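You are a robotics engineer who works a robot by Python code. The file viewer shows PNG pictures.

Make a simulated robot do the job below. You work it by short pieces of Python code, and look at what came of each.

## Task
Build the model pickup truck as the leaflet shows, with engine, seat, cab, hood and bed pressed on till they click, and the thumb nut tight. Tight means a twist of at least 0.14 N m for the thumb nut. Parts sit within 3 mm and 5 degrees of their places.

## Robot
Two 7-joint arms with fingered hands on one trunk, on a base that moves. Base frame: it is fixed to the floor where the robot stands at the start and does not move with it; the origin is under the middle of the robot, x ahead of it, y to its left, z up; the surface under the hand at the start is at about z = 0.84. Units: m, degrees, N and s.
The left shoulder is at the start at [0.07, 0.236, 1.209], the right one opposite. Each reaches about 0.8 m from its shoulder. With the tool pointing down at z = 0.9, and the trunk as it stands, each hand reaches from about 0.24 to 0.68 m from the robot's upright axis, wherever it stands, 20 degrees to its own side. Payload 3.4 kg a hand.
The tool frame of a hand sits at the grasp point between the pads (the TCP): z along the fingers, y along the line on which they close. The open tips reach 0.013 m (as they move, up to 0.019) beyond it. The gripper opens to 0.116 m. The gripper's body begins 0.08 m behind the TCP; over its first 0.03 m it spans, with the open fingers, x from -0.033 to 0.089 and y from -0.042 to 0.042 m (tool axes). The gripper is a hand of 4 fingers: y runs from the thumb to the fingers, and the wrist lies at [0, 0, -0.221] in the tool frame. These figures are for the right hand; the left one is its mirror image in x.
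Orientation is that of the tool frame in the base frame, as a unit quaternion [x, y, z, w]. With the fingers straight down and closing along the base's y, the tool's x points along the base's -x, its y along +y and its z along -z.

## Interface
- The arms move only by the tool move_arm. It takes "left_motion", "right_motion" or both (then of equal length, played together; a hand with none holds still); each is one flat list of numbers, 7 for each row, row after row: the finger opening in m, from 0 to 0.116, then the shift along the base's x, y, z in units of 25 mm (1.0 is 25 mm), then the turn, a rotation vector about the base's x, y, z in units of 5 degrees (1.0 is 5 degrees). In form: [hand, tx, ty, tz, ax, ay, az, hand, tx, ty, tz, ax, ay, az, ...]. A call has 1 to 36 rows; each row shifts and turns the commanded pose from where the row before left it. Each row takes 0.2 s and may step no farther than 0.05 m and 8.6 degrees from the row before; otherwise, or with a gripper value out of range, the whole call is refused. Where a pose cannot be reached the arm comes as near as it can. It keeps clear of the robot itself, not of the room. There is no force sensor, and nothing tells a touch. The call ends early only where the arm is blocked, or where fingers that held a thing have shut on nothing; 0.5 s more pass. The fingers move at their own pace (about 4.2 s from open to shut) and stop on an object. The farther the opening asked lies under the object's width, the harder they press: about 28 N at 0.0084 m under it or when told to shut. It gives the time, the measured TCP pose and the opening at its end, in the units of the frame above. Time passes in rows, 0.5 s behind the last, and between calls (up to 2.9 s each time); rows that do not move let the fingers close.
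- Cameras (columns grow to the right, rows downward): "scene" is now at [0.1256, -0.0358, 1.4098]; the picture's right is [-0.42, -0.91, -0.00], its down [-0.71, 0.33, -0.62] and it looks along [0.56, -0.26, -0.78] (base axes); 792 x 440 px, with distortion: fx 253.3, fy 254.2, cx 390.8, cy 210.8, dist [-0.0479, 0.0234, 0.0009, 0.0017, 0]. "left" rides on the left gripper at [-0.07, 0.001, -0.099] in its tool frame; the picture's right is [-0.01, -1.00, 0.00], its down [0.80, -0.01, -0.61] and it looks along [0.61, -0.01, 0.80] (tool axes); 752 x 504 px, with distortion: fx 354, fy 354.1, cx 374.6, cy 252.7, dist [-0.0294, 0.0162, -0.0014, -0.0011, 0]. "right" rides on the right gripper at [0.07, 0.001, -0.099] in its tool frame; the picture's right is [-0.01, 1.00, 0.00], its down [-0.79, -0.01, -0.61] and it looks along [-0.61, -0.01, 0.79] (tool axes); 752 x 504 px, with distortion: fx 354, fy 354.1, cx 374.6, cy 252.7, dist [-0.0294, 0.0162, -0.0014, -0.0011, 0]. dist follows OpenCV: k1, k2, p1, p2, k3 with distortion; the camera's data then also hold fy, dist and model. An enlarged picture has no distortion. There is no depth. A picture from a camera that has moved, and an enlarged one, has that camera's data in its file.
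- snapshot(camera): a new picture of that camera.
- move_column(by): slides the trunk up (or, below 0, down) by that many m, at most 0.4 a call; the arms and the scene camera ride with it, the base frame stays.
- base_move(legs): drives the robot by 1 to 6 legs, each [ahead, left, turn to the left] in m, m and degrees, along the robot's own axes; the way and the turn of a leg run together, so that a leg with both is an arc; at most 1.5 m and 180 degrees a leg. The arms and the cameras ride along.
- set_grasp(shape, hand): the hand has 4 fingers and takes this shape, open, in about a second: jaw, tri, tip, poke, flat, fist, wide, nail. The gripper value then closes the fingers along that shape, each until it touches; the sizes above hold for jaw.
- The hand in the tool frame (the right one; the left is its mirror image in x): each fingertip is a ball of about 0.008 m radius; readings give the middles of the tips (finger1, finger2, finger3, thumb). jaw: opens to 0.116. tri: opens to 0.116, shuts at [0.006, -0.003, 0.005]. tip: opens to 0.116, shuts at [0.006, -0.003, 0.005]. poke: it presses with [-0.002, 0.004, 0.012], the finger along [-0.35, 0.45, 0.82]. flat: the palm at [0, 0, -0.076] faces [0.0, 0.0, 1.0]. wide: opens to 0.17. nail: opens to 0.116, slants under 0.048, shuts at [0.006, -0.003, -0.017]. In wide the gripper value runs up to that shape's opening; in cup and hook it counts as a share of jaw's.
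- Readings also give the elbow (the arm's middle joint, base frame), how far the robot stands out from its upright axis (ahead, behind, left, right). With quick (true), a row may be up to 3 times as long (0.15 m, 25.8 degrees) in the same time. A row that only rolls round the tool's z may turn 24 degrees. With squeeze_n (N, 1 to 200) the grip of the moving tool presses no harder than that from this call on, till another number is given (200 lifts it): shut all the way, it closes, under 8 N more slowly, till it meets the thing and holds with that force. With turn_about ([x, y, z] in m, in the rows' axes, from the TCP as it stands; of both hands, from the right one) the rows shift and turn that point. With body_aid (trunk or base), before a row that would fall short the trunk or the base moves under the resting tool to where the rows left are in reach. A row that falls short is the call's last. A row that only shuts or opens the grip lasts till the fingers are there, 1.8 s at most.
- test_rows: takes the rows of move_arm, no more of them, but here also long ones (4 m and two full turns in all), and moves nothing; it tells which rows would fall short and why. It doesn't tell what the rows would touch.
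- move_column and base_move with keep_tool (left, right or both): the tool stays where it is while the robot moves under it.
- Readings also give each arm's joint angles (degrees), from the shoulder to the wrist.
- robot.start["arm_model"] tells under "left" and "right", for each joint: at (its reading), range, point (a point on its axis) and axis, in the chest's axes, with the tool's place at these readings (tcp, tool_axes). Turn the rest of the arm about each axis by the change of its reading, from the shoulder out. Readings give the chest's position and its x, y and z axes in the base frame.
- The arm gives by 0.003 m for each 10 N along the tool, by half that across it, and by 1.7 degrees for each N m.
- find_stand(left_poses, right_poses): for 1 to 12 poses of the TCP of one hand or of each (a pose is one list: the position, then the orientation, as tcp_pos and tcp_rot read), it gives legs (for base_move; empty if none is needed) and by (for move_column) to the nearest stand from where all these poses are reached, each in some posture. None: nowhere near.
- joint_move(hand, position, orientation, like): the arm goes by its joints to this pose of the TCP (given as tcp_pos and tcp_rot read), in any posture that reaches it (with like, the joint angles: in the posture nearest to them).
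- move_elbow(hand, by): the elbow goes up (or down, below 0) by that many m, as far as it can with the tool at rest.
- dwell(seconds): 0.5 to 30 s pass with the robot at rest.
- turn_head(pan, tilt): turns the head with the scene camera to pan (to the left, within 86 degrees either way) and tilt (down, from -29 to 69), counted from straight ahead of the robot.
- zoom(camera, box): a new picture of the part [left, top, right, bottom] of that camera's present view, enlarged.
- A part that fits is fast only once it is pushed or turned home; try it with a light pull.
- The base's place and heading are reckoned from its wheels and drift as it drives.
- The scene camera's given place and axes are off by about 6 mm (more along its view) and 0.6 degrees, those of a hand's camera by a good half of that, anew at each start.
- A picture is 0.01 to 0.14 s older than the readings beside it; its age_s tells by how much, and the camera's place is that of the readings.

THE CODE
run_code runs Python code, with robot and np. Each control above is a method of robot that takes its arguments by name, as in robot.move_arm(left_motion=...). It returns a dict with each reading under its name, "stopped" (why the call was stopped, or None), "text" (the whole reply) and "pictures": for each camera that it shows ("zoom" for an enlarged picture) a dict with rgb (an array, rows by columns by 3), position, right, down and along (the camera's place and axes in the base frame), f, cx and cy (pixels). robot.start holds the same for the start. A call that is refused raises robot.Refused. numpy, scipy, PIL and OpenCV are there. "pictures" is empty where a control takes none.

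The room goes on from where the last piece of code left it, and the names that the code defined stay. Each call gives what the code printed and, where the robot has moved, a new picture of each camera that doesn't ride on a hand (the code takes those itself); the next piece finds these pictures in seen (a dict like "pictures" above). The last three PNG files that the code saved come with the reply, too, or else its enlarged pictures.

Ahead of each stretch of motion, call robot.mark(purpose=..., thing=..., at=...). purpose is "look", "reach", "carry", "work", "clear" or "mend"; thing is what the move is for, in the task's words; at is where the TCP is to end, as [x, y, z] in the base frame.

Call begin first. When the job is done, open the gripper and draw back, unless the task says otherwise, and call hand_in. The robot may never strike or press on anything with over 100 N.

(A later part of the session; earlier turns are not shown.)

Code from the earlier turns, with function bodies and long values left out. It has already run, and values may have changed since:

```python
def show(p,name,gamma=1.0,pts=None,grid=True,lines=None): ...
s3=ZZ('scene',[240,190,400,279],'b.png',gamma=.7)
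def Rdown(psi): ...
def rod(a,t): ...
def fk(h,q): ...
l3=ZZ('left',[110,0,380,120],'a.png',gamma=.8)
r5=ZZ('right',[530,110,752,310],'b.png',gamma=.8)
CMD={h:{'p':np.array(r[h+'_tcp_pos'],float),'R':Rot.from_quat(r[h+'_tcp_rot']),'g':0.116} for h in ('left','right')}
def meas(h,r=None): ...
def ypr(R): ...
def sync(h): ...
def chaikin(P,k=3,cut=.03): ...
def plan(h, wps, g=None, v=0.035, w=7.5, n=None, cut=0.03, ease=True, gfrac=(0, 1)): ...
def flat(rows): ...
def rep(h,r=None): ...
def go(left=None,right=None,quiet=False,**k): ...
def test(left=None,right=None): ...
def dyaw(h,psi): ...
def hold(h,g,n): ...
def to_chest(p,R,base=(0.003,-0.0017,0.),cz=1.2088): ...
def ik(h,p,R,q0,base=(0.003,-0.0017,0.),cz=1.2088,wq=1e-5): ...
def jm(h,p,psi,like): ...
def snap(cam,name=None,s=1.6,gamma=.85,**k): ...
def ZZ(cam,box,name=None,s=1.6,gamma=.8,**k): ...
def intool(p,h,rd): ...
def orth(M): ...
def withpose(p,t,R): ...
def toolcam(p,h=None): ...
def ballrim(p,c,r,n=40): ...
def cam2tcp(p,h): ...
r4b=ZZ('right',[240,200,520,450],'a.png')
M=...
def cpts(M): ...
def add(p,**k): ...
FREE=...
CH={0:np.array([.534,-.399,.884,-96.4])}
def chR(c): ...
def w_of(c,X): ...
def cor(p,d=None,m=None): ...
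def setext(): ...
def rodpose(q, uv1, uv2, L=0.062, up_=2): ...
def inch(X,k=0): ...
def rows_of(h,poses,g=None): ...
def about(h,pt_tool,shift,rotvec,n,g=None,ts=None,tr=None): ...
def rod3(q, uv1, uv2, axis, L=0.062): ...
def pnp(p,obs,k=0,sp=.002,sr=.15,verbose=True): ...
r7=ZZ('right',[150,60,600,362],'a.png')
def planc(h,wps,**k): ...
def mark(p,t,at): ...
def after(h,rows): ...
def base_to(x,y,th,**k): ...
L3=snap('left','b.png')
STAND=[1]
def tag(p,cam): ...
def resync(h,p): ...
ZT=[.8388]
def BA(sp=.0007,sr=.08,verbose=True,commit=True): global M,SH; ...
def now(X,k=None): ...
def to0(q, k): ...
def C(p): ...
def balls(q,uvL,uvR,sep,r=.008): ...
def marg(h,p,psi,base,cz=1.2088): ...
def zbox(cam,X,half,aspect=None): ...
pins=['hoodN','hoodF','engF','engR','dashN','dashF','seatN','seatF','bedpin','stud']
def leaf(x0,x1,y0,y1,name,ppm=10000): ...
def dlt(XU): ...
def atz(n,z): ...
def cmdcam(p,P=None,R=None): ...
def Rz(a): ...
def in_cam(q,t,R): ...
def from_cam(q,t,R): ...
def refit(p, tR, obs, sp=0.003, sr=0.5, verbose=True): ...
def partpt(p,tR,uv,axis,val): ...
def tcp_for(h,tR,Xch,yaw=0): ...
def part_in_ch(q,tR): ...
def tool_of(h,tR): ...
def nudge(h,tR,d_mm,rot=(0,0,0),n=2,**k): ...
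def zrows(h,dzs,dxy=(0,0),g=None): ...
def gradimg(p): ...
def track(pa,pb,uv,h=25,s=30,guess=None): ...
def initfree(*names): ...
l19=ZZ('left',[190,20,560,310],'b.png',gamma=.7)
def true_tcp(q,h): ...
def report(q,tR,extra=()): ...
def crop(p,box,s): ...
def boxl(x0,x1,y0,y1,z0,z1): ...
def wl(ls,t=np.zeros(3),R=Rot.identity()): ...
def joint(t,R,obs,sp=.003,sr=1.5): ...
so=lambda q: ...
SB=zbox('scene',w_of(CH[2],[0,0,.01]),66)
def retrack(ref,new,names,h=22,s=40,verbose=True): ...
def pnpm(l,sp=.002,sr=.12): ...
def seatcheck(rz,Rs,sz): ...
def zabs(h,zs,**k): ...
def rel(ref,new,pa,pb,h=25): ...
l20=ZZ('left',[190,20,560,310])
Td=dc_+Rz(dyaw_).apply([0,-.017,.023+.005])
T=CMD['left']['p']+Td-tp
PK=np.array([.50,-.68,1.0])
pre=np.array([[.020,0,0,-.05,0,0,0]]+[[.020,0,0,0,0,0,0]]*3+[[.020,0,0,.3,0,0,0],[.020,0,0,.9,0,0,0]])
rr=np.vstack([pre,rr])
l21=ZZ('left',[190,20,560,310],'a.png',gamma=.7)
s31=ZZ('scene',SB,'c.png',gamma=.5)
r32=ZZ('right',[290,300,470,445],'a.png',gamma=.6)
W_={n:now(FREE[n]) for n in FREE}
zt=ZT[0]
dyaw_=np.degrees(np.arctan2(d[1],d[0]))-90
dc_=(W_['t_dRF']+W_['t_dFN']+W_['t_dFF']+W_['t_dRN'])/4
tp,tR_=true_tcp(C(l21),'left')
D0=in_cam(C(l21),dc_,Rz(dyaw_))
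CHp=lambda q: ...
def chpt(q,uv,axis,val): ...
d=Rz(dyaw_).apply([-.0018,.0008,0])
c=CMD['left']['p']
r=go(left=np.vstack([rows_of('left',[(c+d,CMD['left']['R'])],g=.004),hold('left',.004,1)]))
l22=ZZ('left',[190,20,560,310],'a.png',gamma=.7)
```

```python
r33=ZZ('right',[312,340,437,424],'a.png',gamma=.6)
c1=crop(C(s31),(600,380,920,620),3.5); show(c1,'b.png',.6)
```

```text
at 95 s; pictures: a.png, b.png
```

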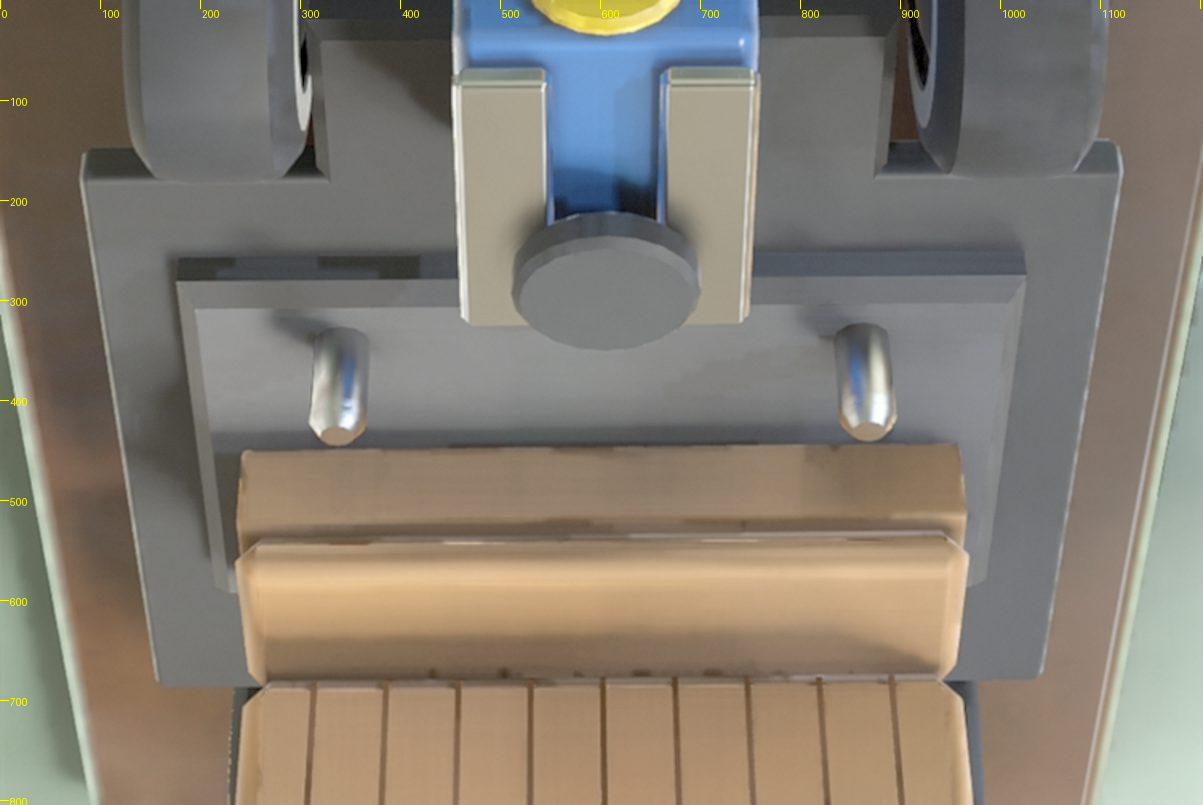

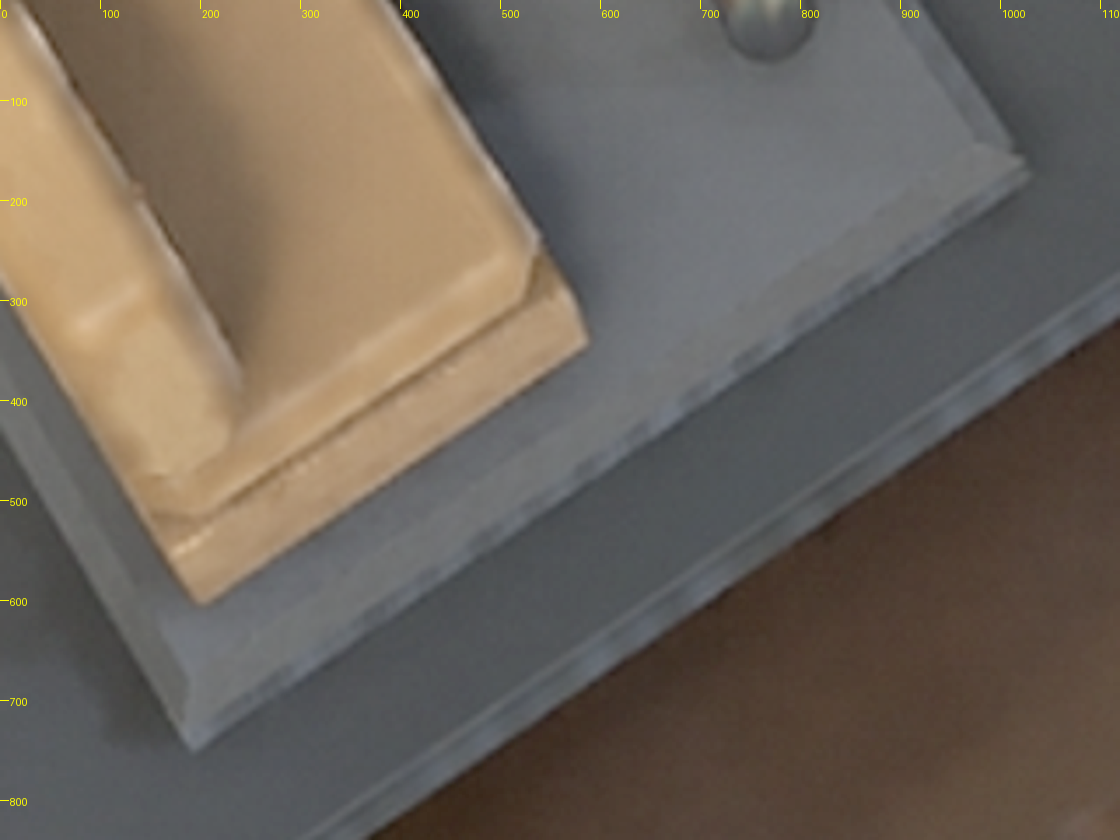

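```python
q=pnpm([(r33,dict(dashF=(337,436),dashN=(868,432),cfFF=(179,258),cfFN=(1024,250),plRF=(158,687),plRN=(1042,678)))])[0]
print('floor',chpt(q,(177,282),0,.0381),chpt(q,(196,310),0,.0361),'pin base',chpt(q,(341,327),0,.0329),chpt(q,(862,323),0,.0329),'seat',chpt(q,(243,451),0,.0098),chpt(q,(958,443),0,.0098))
DM={'RF':partpt(l21,D0,(516,53),2,.0002),'FF':partpt(l21,D0,(625,55),2,.0002),'end':partpt(l21,D0,(571,752),1,-.038),'wh':partpt(l21,D0,(486,337),1,.022)}; print(DM)
D1=refit(l22,D0,[(DM['RF'],(520,62)),(DM['FF'],(629,60)),(DM['end'],(589,755)),(DM['wh'],(495,345))],sr=1)
T,Rt=tcp_for('left',D1,[M['dx'],0,.022]); dy=dyaw('left',ypr(Rt)[0]); print(T,ypr(Rt),dy)
mark('carry','dashboard',T-[0,0,.017]); c=CMD['left']['p']
ll=planc('left',[(c+[0,0,.05],0),([.69,-.04,.98],0),([.58,-.2,.99],dy*.5),([T[0],T[1],.99],dy),(T,dy),Rt],cut=.04)
print(len(ll)); test(left=ll)
```

```text
pnp [-1.48  2.   -2.35] [ 0.24  0.02 -0.1 ] res [-1.4 -1.8  2.5 -2.6  1.8  1.  -2.3  1.9 -0.9  0.7  0.1  1.2]
floor [38.1  44.99  2.82] [36.1  42.95  4.88] pin base [32.9  27.78  4.96] [ 32.9  -27.66   5.02] seat [ 9.8  39.64  5.24] [  9.8  -39.46   5.05]
{'RF': array([-0.006 ,  0.0402,  0.0002]), 'FF': array([0.006 , 0.0402, 0.0002]), 'end': array([ 0.0004, -0.038 ,  0.0282]), 'wh': array([-0.0071,  0.022 ,  0.0368])}
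part moved [ 1.5  -0.65 -0.1 ] [-0.09 -0.21  1.53] res [ 0.3 -0.4 -0.3  0.3 -0.2  0.1  0.2  0.1]
[ 0.5137 -0.4319  0.9361] [-8.003   0.1086 -0.0529] -13.644253528108038
21
every row is in reach
left fingertips at the last pose, as now bent (base frame): [[0.536, -0.42, 0.931], [0.498, -0.416, 0.931], [0.494, -0.442, 0.931], [0.531, -0.446, 0.931]]
at 95 s; pictures: scene
```

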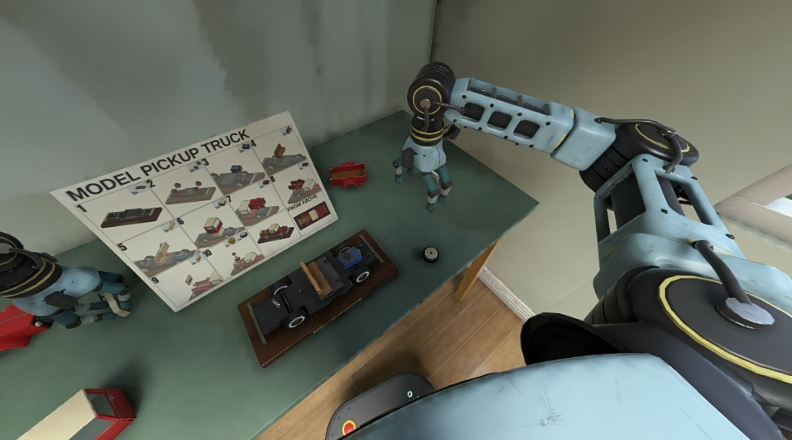

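```python
r=go(left=ll); print(r['left_fingertips'])
l23=ZZ('left',[190,20,560,310],'a.png',gamma=.6); L6=snap('left'); s32=ZZ('scene',SB,'b.png',gamma=.5); r34=ZZ('right',[290,300,470,445],'c.png',gamma=.6)
```

```text
left t 100.9 pos [ 0.515  -0.4308  0.937 ] err mm [1.3 1.1 0.9] ypr [-8.02  0.34  0.02] cmd [-8.    0.11 -0.05] w 0.0102 q [79.4, 15.7, -88.4, 102.0, -100.0, 90.6, 7.5]
[[-0.0192, 0.0107, 0.0042], [0.0188, 0.0096, 0.0041], [0.0189, -0.0111, 0.0028], [-0.0176, -0.0107, 0.0029]]
at 101 s; pictures: scene, a.png, b.png, c.png
```

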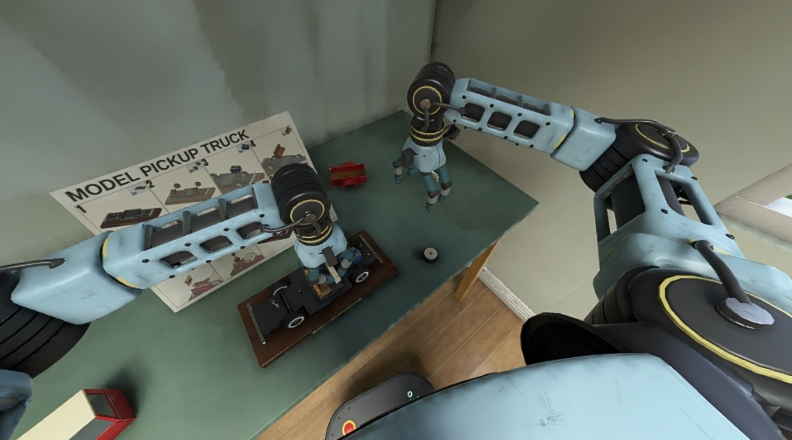

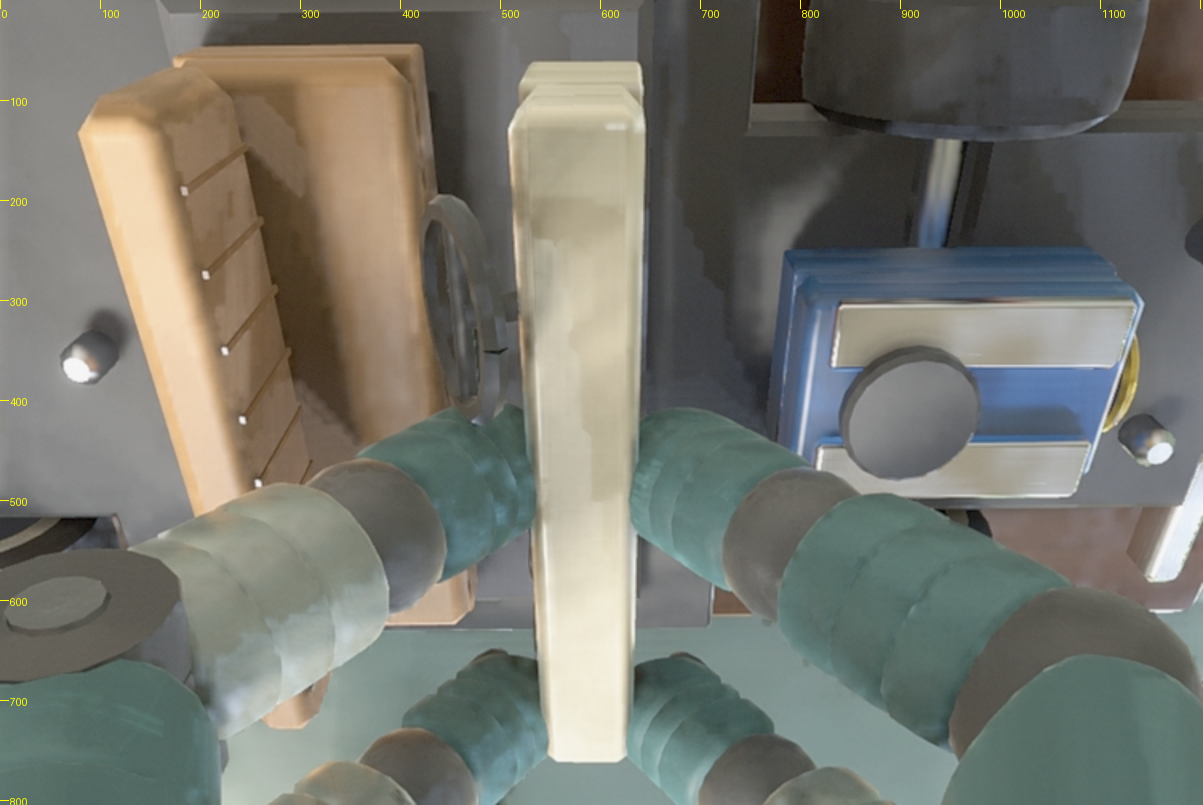

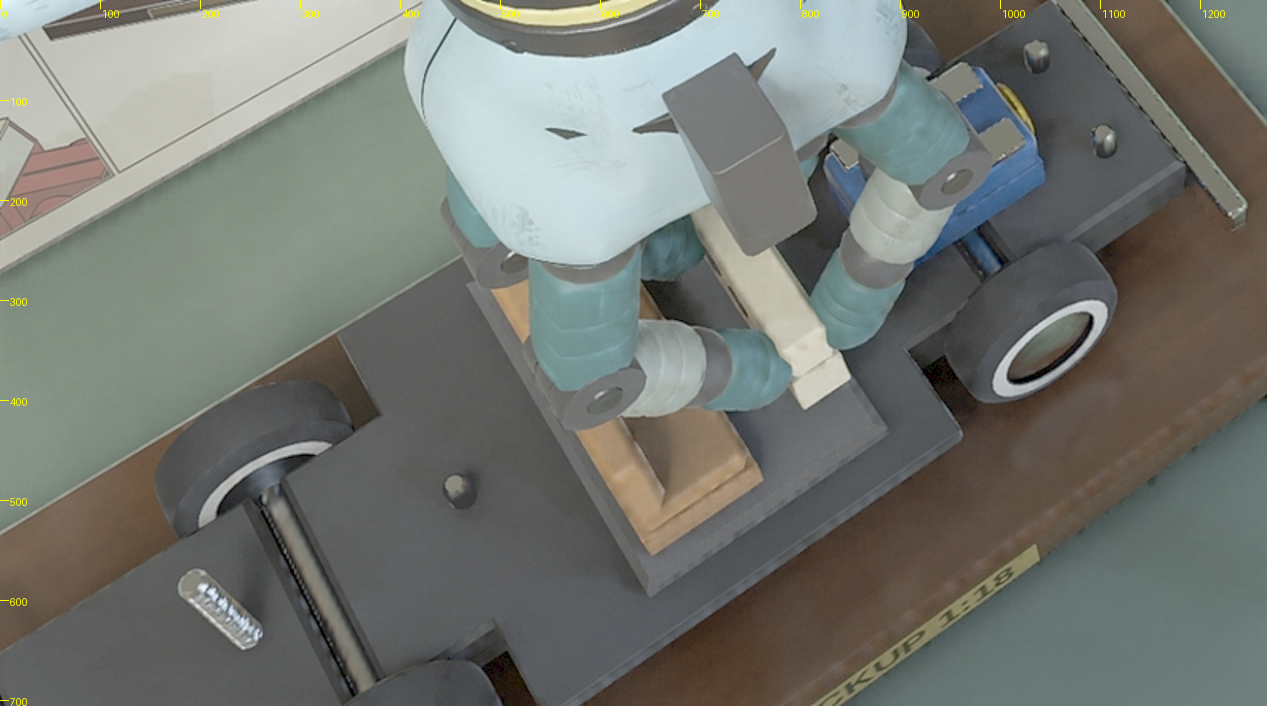

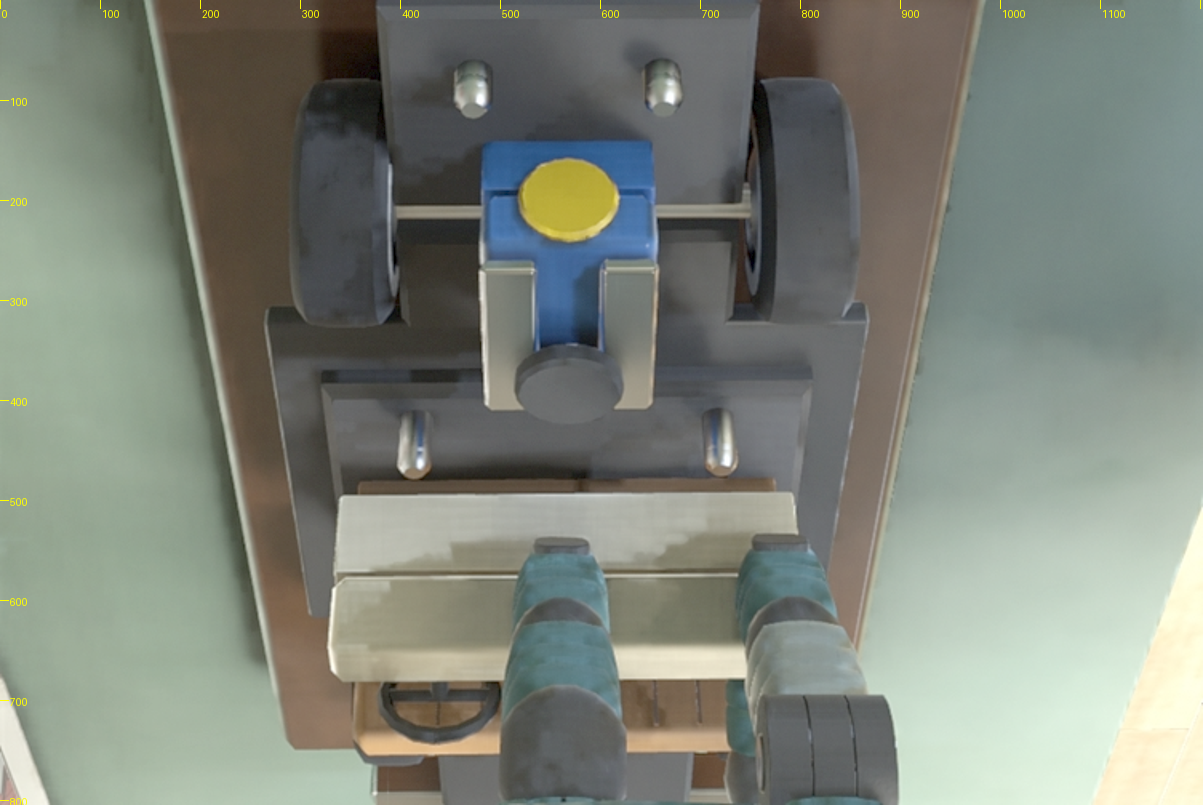

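```python
add(l23,bedpin=(76,369),hoodN=(1159,453),plFN=(710,627))
add(s32,stud=(193,583),bedpin=(456,482),hoodN=(1105,132),hoodF=(1037,48),cfRN=(650,597))
add(r34,hoodF=(472.5,109),hoodN=(664,107),dashF=(413,474),dashN=(721.5,471))
BA(verbose=False)
q=C(l23); qs=C(s32); qr=C(r34); t,R=report(q,D1)
print('seat/eng check',chpt(q,(421,44),2,.005),chpt(q,(785,251),2,.0))
do=lambda q:[(q,DM['RF'],(529,62)),(q,DM['FF'],(639,61)),(q,DM['end'],(587,761)),(q,DM['wh'],(496,351))]
t,R=joint(t,R,do(q)+[(qs,[-.006,-.04,.0002],(805,409)),(qs,[.006,-.04,.0002],(851,379)),(qr,[.006,.04,.0002],(339,495)),(qr,[.006,-.04,.0002],(793,492))])
```

```text
cost 172.1 rms px 0.95 n 270 table 0.8386089077461161
part [28.95 -0.26 21.65] yaw,pitch,roll [ 0.11 -0.06 -0.34]
seat/eng check [ 9.66 39.89  5.  ] [58.22 13.46  0.  ]
joint [29.69  0.08 23.33] ypr [-0.37 -1.16  0.1 ] sd [0.09 0.07 0.12] [0.11 0.21 0.14] res [-0.  -2.2  0.2 -1.2  0.8  0.7 -0.  -0.3  0.8  3.3  2.3  1.4  0.8  1.   1.5  1.3]
at 101 s; pictures: none, as the robot has not moved
```

```python
D1=in_cam(q,w_of(CH[2],t),chR(CH[2])*R)
z_home=CMD['left']['p'][2]-.0183
a=nudge('left',D1,[.25,-.1,-4],(0,1.0,.35),1)
with after('left',a): b=zrows('left',[-3,-5.5,-8])
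r=go(left=np.vstack([a,b]))
r35=ZZ('right',[290,300,470,445],'a.png',gamma=.6)
def dashZ(p):
    qr=pnpm([(p,retrack(r34,p,['hoodN','hoodF']))],sp=.002,sr=.05)[0]
    for uv in((339,495),(793,492)):
        a=track(r34,p,uv,14,60,(uv[0],uv[1]-50)); print(a,chpt(qr,a[0],0,.0359))
dashZ(r35)
```

```text
left t 102.2 pos [ 0.5154 -0.4306  0.9248] err mm [1.9 2.  0.7] ypr [-7.57  0.17  0.93] cmd [-7.65 -0.    0.94] w 0.0102 q [78.6, 14.9, -89.7, 100.8, -101.0, 90.2, 7.7]
hoodF [472.3 109.9] 0.98; hoodN [664. 108.] 0.98; 
pnp [-0.5   0.23  0.14] [ 0.  0. -0.] res [ 0.  -0.4 -0.   0.4]
(array([346.9056, 435.0302]), 0.7782313227653503) [35.9  39.78 11.78]
(array([786.1537, 430.4921]), 0.7178359031677246) [ 35.9  -39.72  11.51]
at 102 s; pictures: scene, a.png
```

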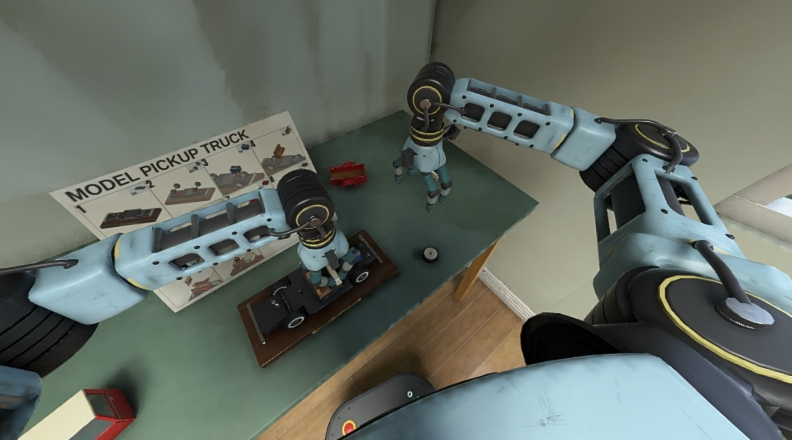

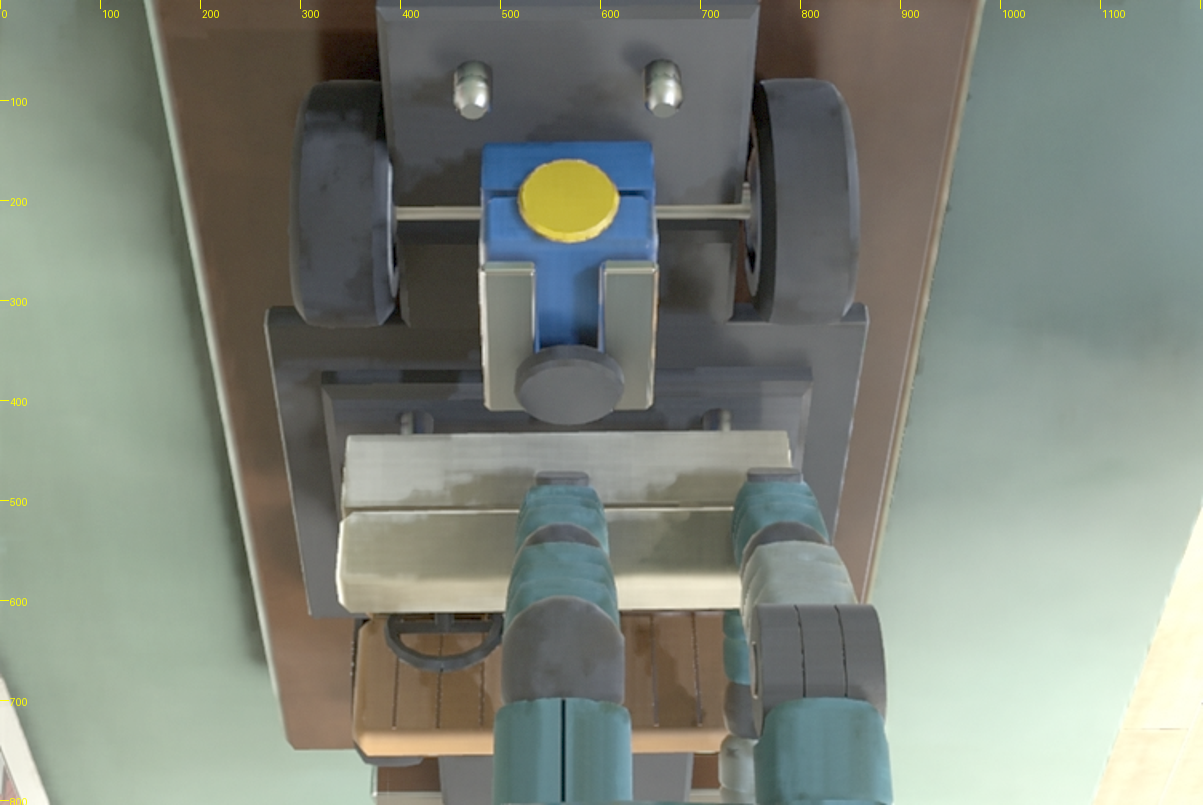

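```python
r=go(left=zrows('left',[-3,-5.8,-7.8]))
r36=ZZ('right',[290,300,470,445],'a.png',gamma=.6); l24=ZZ('left',[190,20,560,310],'b.png',gamma=.6)
qr=pnpm([(r36,retrack(r34,r36,['hoodN','hoodF']))],sp=.002,sr=.05)[0]
for uv in((347,435),(786,430.5)):
    a=track(r35,r36,uv,14,40,(uv[0],uv[1]-30)); print(a,chpt(qr,a[0],0,.0359))
s33=ZZ('scene',[0,350,170,440],'c.png',gamma=.6)
```

```text
left t 103.1 pos [ 0.5144 -0.4309  0.9184] err mm [0.9 1.7 2.1] ypr [-7.57  0.17  0.93] cmd [-7.65 -0.    0.94] w 0.0103 q [78.1, 14.6, -90.3, 100.2, -101.6, 89.6, 7.6]
hoodF [472.3 108.6] 0.97; hoodN [663.7 106.6] 0.97; 
pnp [-0.41  0.04  0.2 ] [ 0.  0. -0.] res [-0.1 -0.5  0.1  0.5]
(array([349.6884, 402.219 ]), 0.8617283701896667) [35.9  39.76  5.32]
(array([783.2429, 397.1616]), 0.8637708425521851) [ 35.9  -39.89   4.89]
at 103 s; pictures: scene, a.png, b.png, c.png
```

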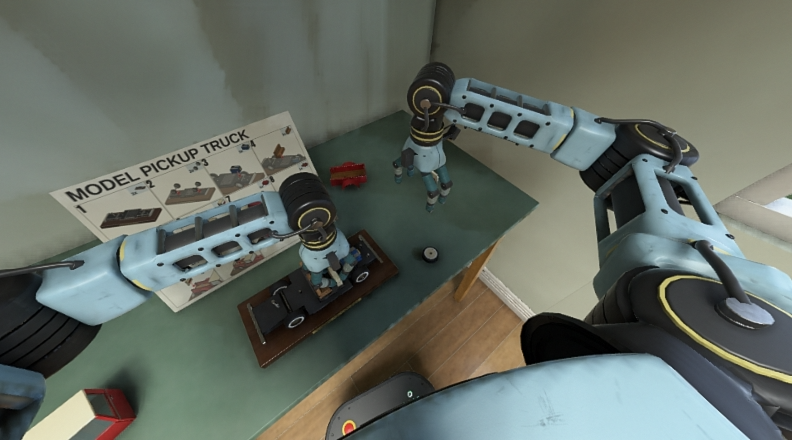

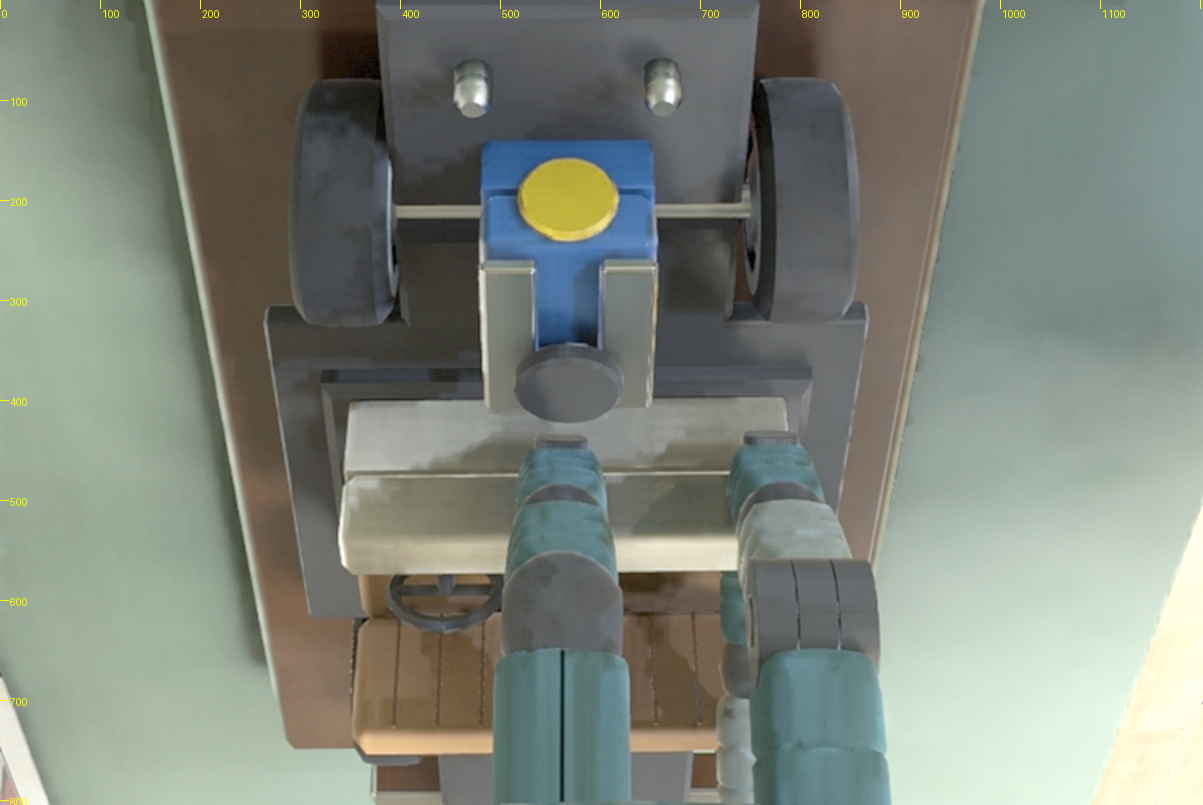

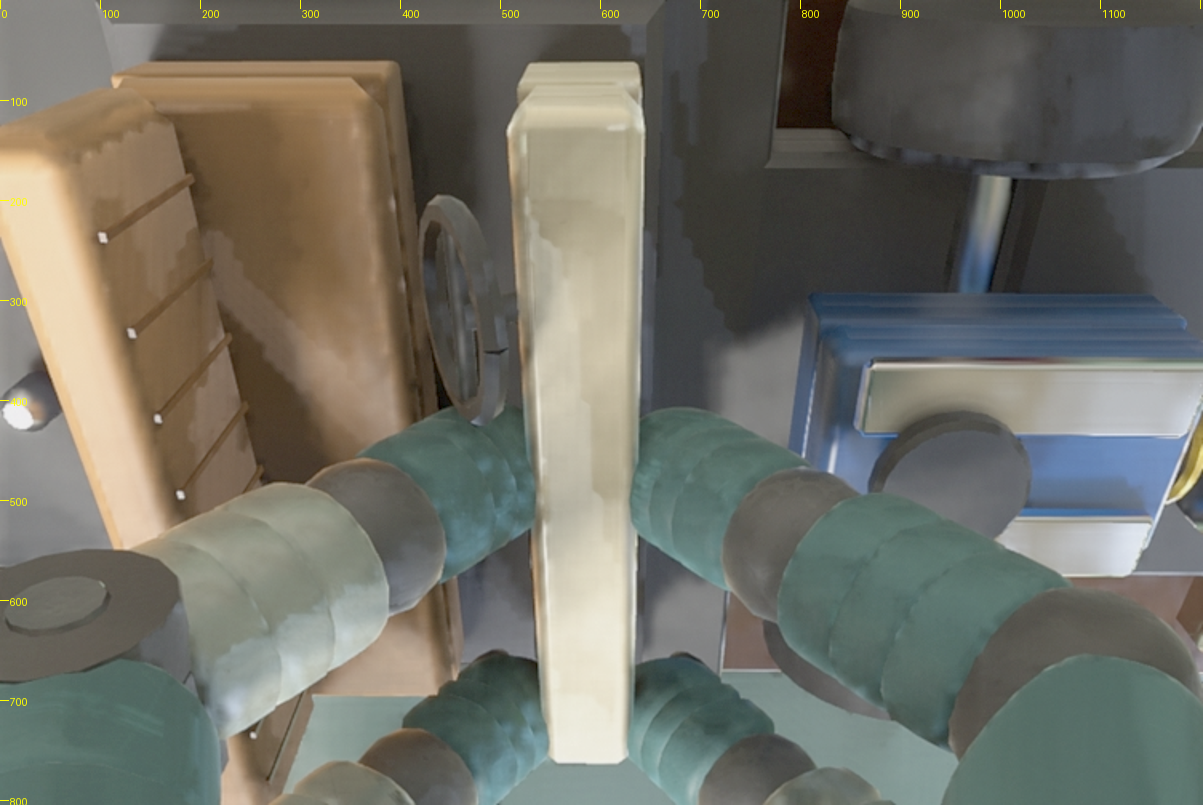

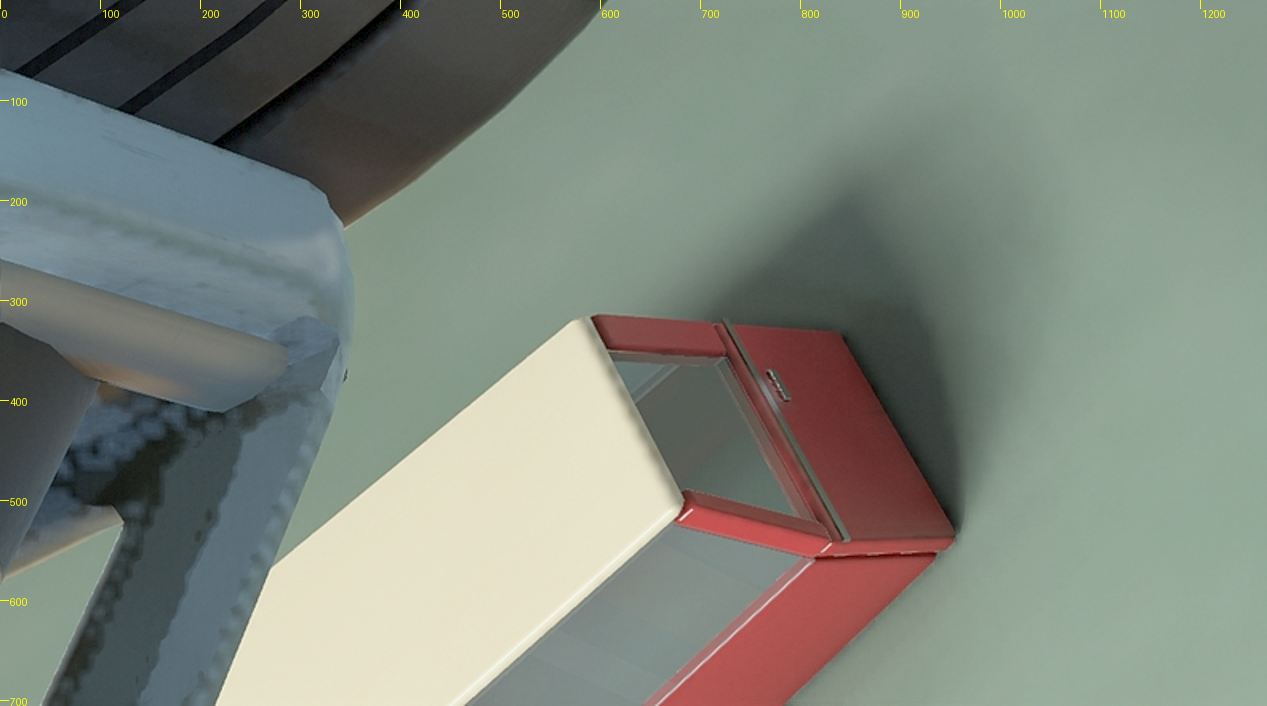

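```python
add(s3,t_cFL=(635,304),t_cFR=(364,444),cRoofRL=(506,58),cRoofFL=(575,162),cRoofFR=(280,305))
add(s33,t_cFL=(957,540),t_cRL=(842,333),cRoofRL=(580,318),cRoofFL=(681,506))
add(r7,t_cFL=(405,435),t_cFR=(567,572)); add(r5,t_cFL=(786,458),t_cFR=(1109,410)); add(L3,t_cRL=(286,213)); add(r4b,t_cRL=(422,680))
add(l3,cRoofFR=(443,164))
for p in(r7,r4b,r5): p.setdefault('stand',0)
s33b=ZZ('scene',SB); add(s33b,**retrack(s32,s33b,pins))
initfree('t_cFL','t_cFR','t_cRL','cRoofRL','cRoofFL','cRoofFR'); BA(verbose=False)
W_={n:now(FREE[n]) for n in FREE}; zt=ZT[0]
d=W_['t_cFL']-W_['t_cFR']; cyaw=np.degrees(np.arctan2(d[1],d[0]))-90; cc_=(W_['t_cRL']+W_['t_cFR'])/2; cc_[2]=zt; print(cc_,cyaw)
for n in('t_cFL','t_cFR','t_cRL','cRoofRL','cRoofFL','cRoofFR'): print(n,Rz(cyaw).inv().apply(W_[n]-cc_)*1e3)
```

```text
stud [193.  582.9] 0.98; bedpin [455.9 481.9] 0.96; hoodN [1104.9  131.7] 0.96; hoodF [1036.8   48. ] 0.95; cost 188.4 rms px 0.96 n 290 table 0.8391774640610504
[0.5968 0.0259 0.8392] -170.05799936249
t_cFL [34.1984 48.733   0.4059]
t_cFR [ 34.1984 -49.3823   0.213 ]
t_cRL [-34.1984  49.3823   0.2095]
cRoofRL [-33.031   49.0425  69.6639]
cRoofFL [23.4312 49.5223 69.3956]
cRoofFR [ 22.4386 -49.0917  68.3772]
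at 103 s; pictures: 249_zoom.png
```

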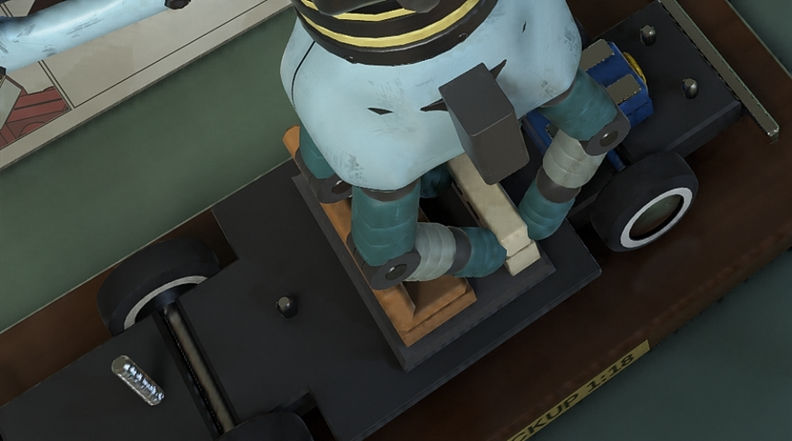

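```python
mark('clear','dashboard',CMD['left']['p']+[0,0,.04])
pre=np.array([[.017,0,0,.05,0,0,0]]+[[.017,0,0,0,0,0,0]]*3+[[.017,0,0,.25,0,0,0],[.017,0,0,.7,0,0,0],[.017,0,0,.8,0,0,0]])
r=go(left=pre)
Tc=cc_+Rz(cyaw).apply([-.002,0,.064+.005])-[.001,.0015,.001]; pc=cyaw+180
mark('reach','cab',Tc); c=CMD['left']['p']; dy=dyaw('left',pc)
ll=planc('left',[(c+[.003,.03,.025],0),(Tc+[0,-.02,.075],dy),(Tc+[0,0,.04],dy),Rdown(pc)],g=.114,cut=.04)
print(len(ll)); r=go(left=ll)
l25=ZZ('left',[130,60,620,390],'a.png',gamma=.7); r37=ZZ('right',[290,300,470,445],'b.png',gamma=.6); s34=ZZ('scene',SB,'c.png',gamma=.5)
```

```text
left t 105.0 pos [ 0.5143 -0.4318  0.9616] err mm [0.8 0.8 0.3] ypr [-7.57  0.17  0.93] cmd [-7.65 -0.    0.94] w 0.0171 q [81.8, 14.8, -86.4, 101.9, -97.2, 93.9, 8.5]
16
left t 109.5 pos [0.5981 0.0233 0.948 ] err mm [ 0.3 -1.4  0.8] ypr [ 9.98  0.   -0.  ] cmd [ 9.94  0.   -0.  ] w 0.114 q [75.2, 106.7, -85.3, 125.3, -92.1, 79.7, -41.7]
at 110 s; pictures: scene, a.png, b.png, c.png
```

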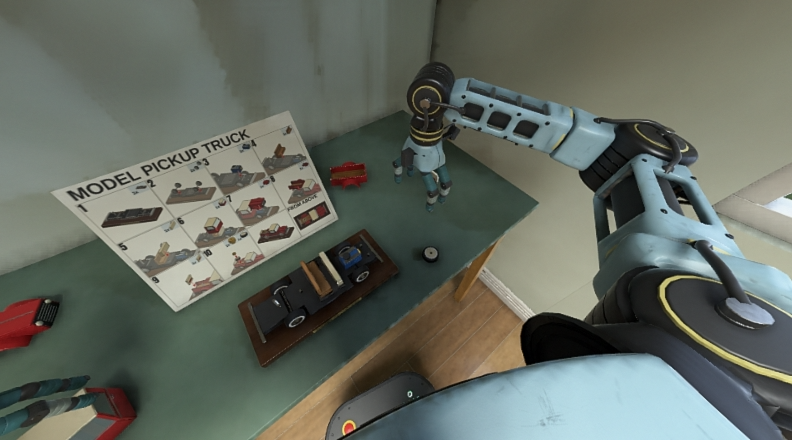

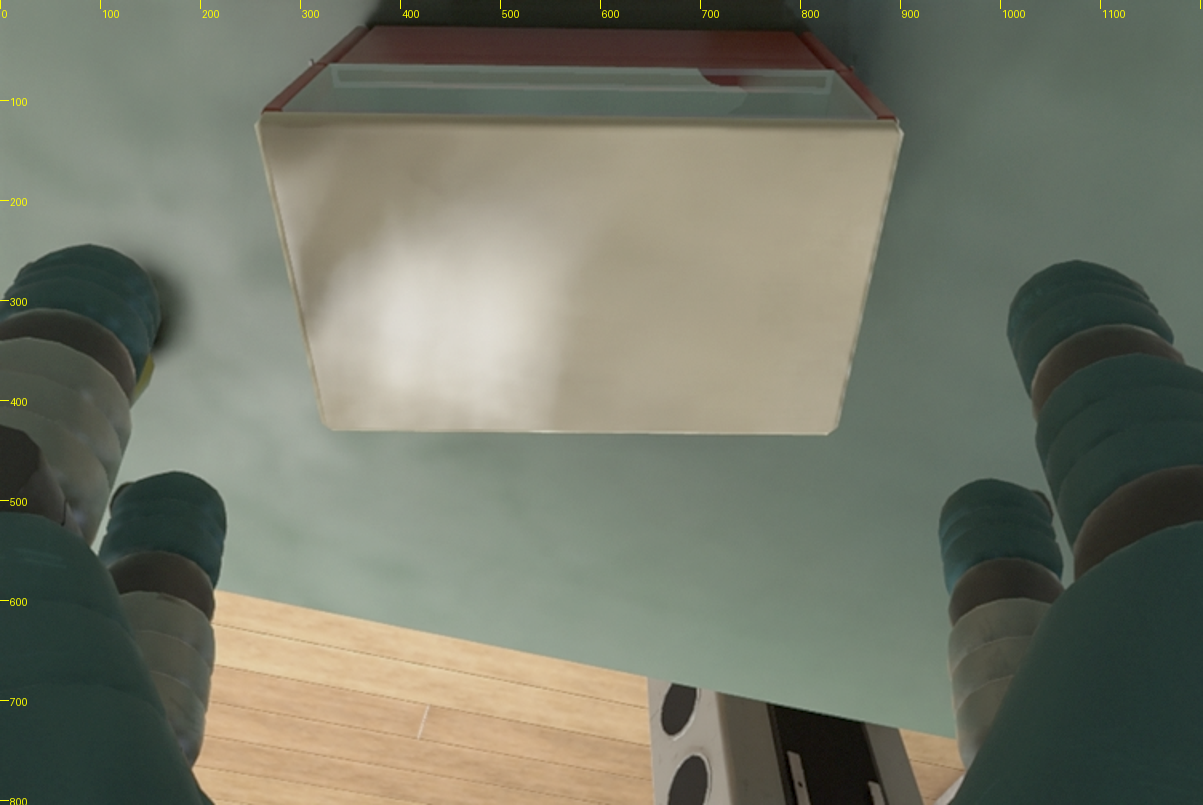

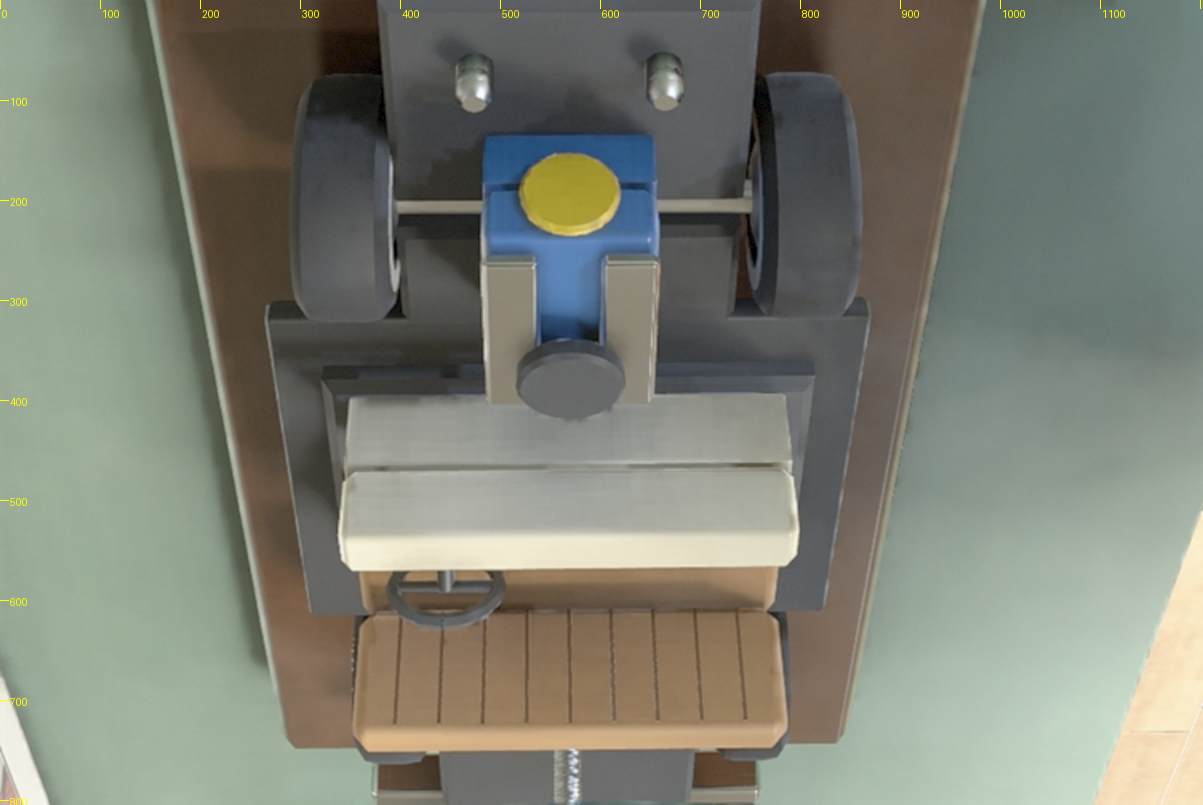

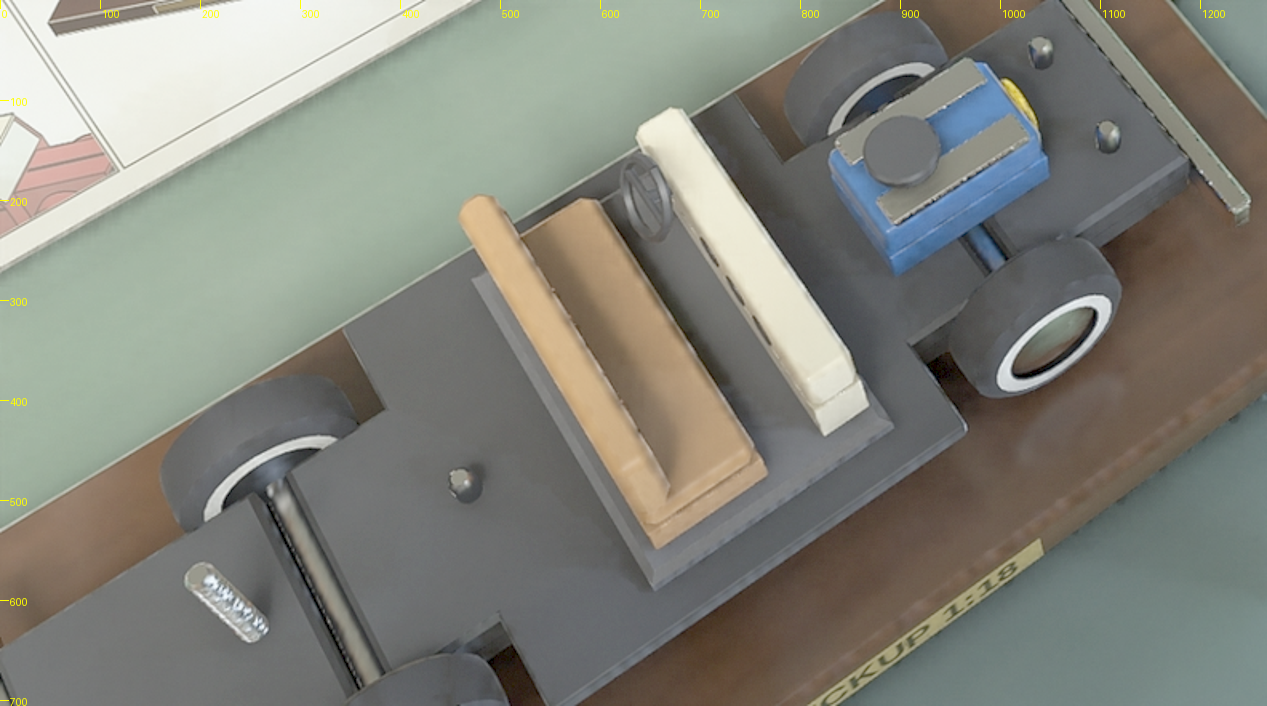

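```python
add(l25,t_cRR=(359,26),t_cRL=(808,33)); initfree('t_cRR'); BA(verbose=False)
def cabpose():
    W_={n:now(FREE[n]) for n in FREE}
    d=W_['t_cFL']-W_['t_cFR']+W_['t_cRL']-W_['t_cRR']; y=np.degrees(np.arctan2(d[1],d[0]))-90; c=(W_['t_cRL']+W_['t_cFR']+W_['t_cRR']+W_['t_cFL'])/4; c[2]=ZT[0]
    print([ (Rz(y).inv().apply(W_[n]-c)*1e3).round(1) for n in('t_cFL','t_cFR','t_cRL','t_cRR')]); return c,y
cc_,cyaw=cabpose()
tp,tR_=true_tcp(C(l25),'left'); Tc=cc_+Rz(cyaw).apply([-.002,0,.064+.005]); print((Tc-tp)*1e3,ypr(tR_),cyaw+180)
T=CMD['left']['p']+Tc-tp
r=go(left=planc('left',[(T+[0,0,.022],0),(T,0)],v=.02,g=.110))
l26=ZZ('left',[130,60,620,390],'a.png',gamma=.7); s35=ZZ('scene',[0,350,170,440],'b.png',gamma=.6)
```

```text
cost 190.6 rms px 0.96 n 292 table 0.8391052708252299
[array([34.3, 48.7,  0.4]), array([ 34.4, -49.4,   0.2]), array([-34.3,  49.3,   0.2]), array([-34.4, -48.6,   0.2])]
[  2.1403   1.8302 -39.7981] [10.0424 -0.0588 -0.082 ] 9.905322393375428
left t 110.8 pos [0.6009 0.0274 0.9087] err mm [1.  0.8 1.3] ypr [ 9.98  0.   -0.  ] cmd [ 9.94  0.   -0.  ] w 0.112 q [71.5, 104.6, -89.2, 122.9, -95.6, 73.0, -41.4]
at 111 s; pictures: scene, a.png, b.png
```

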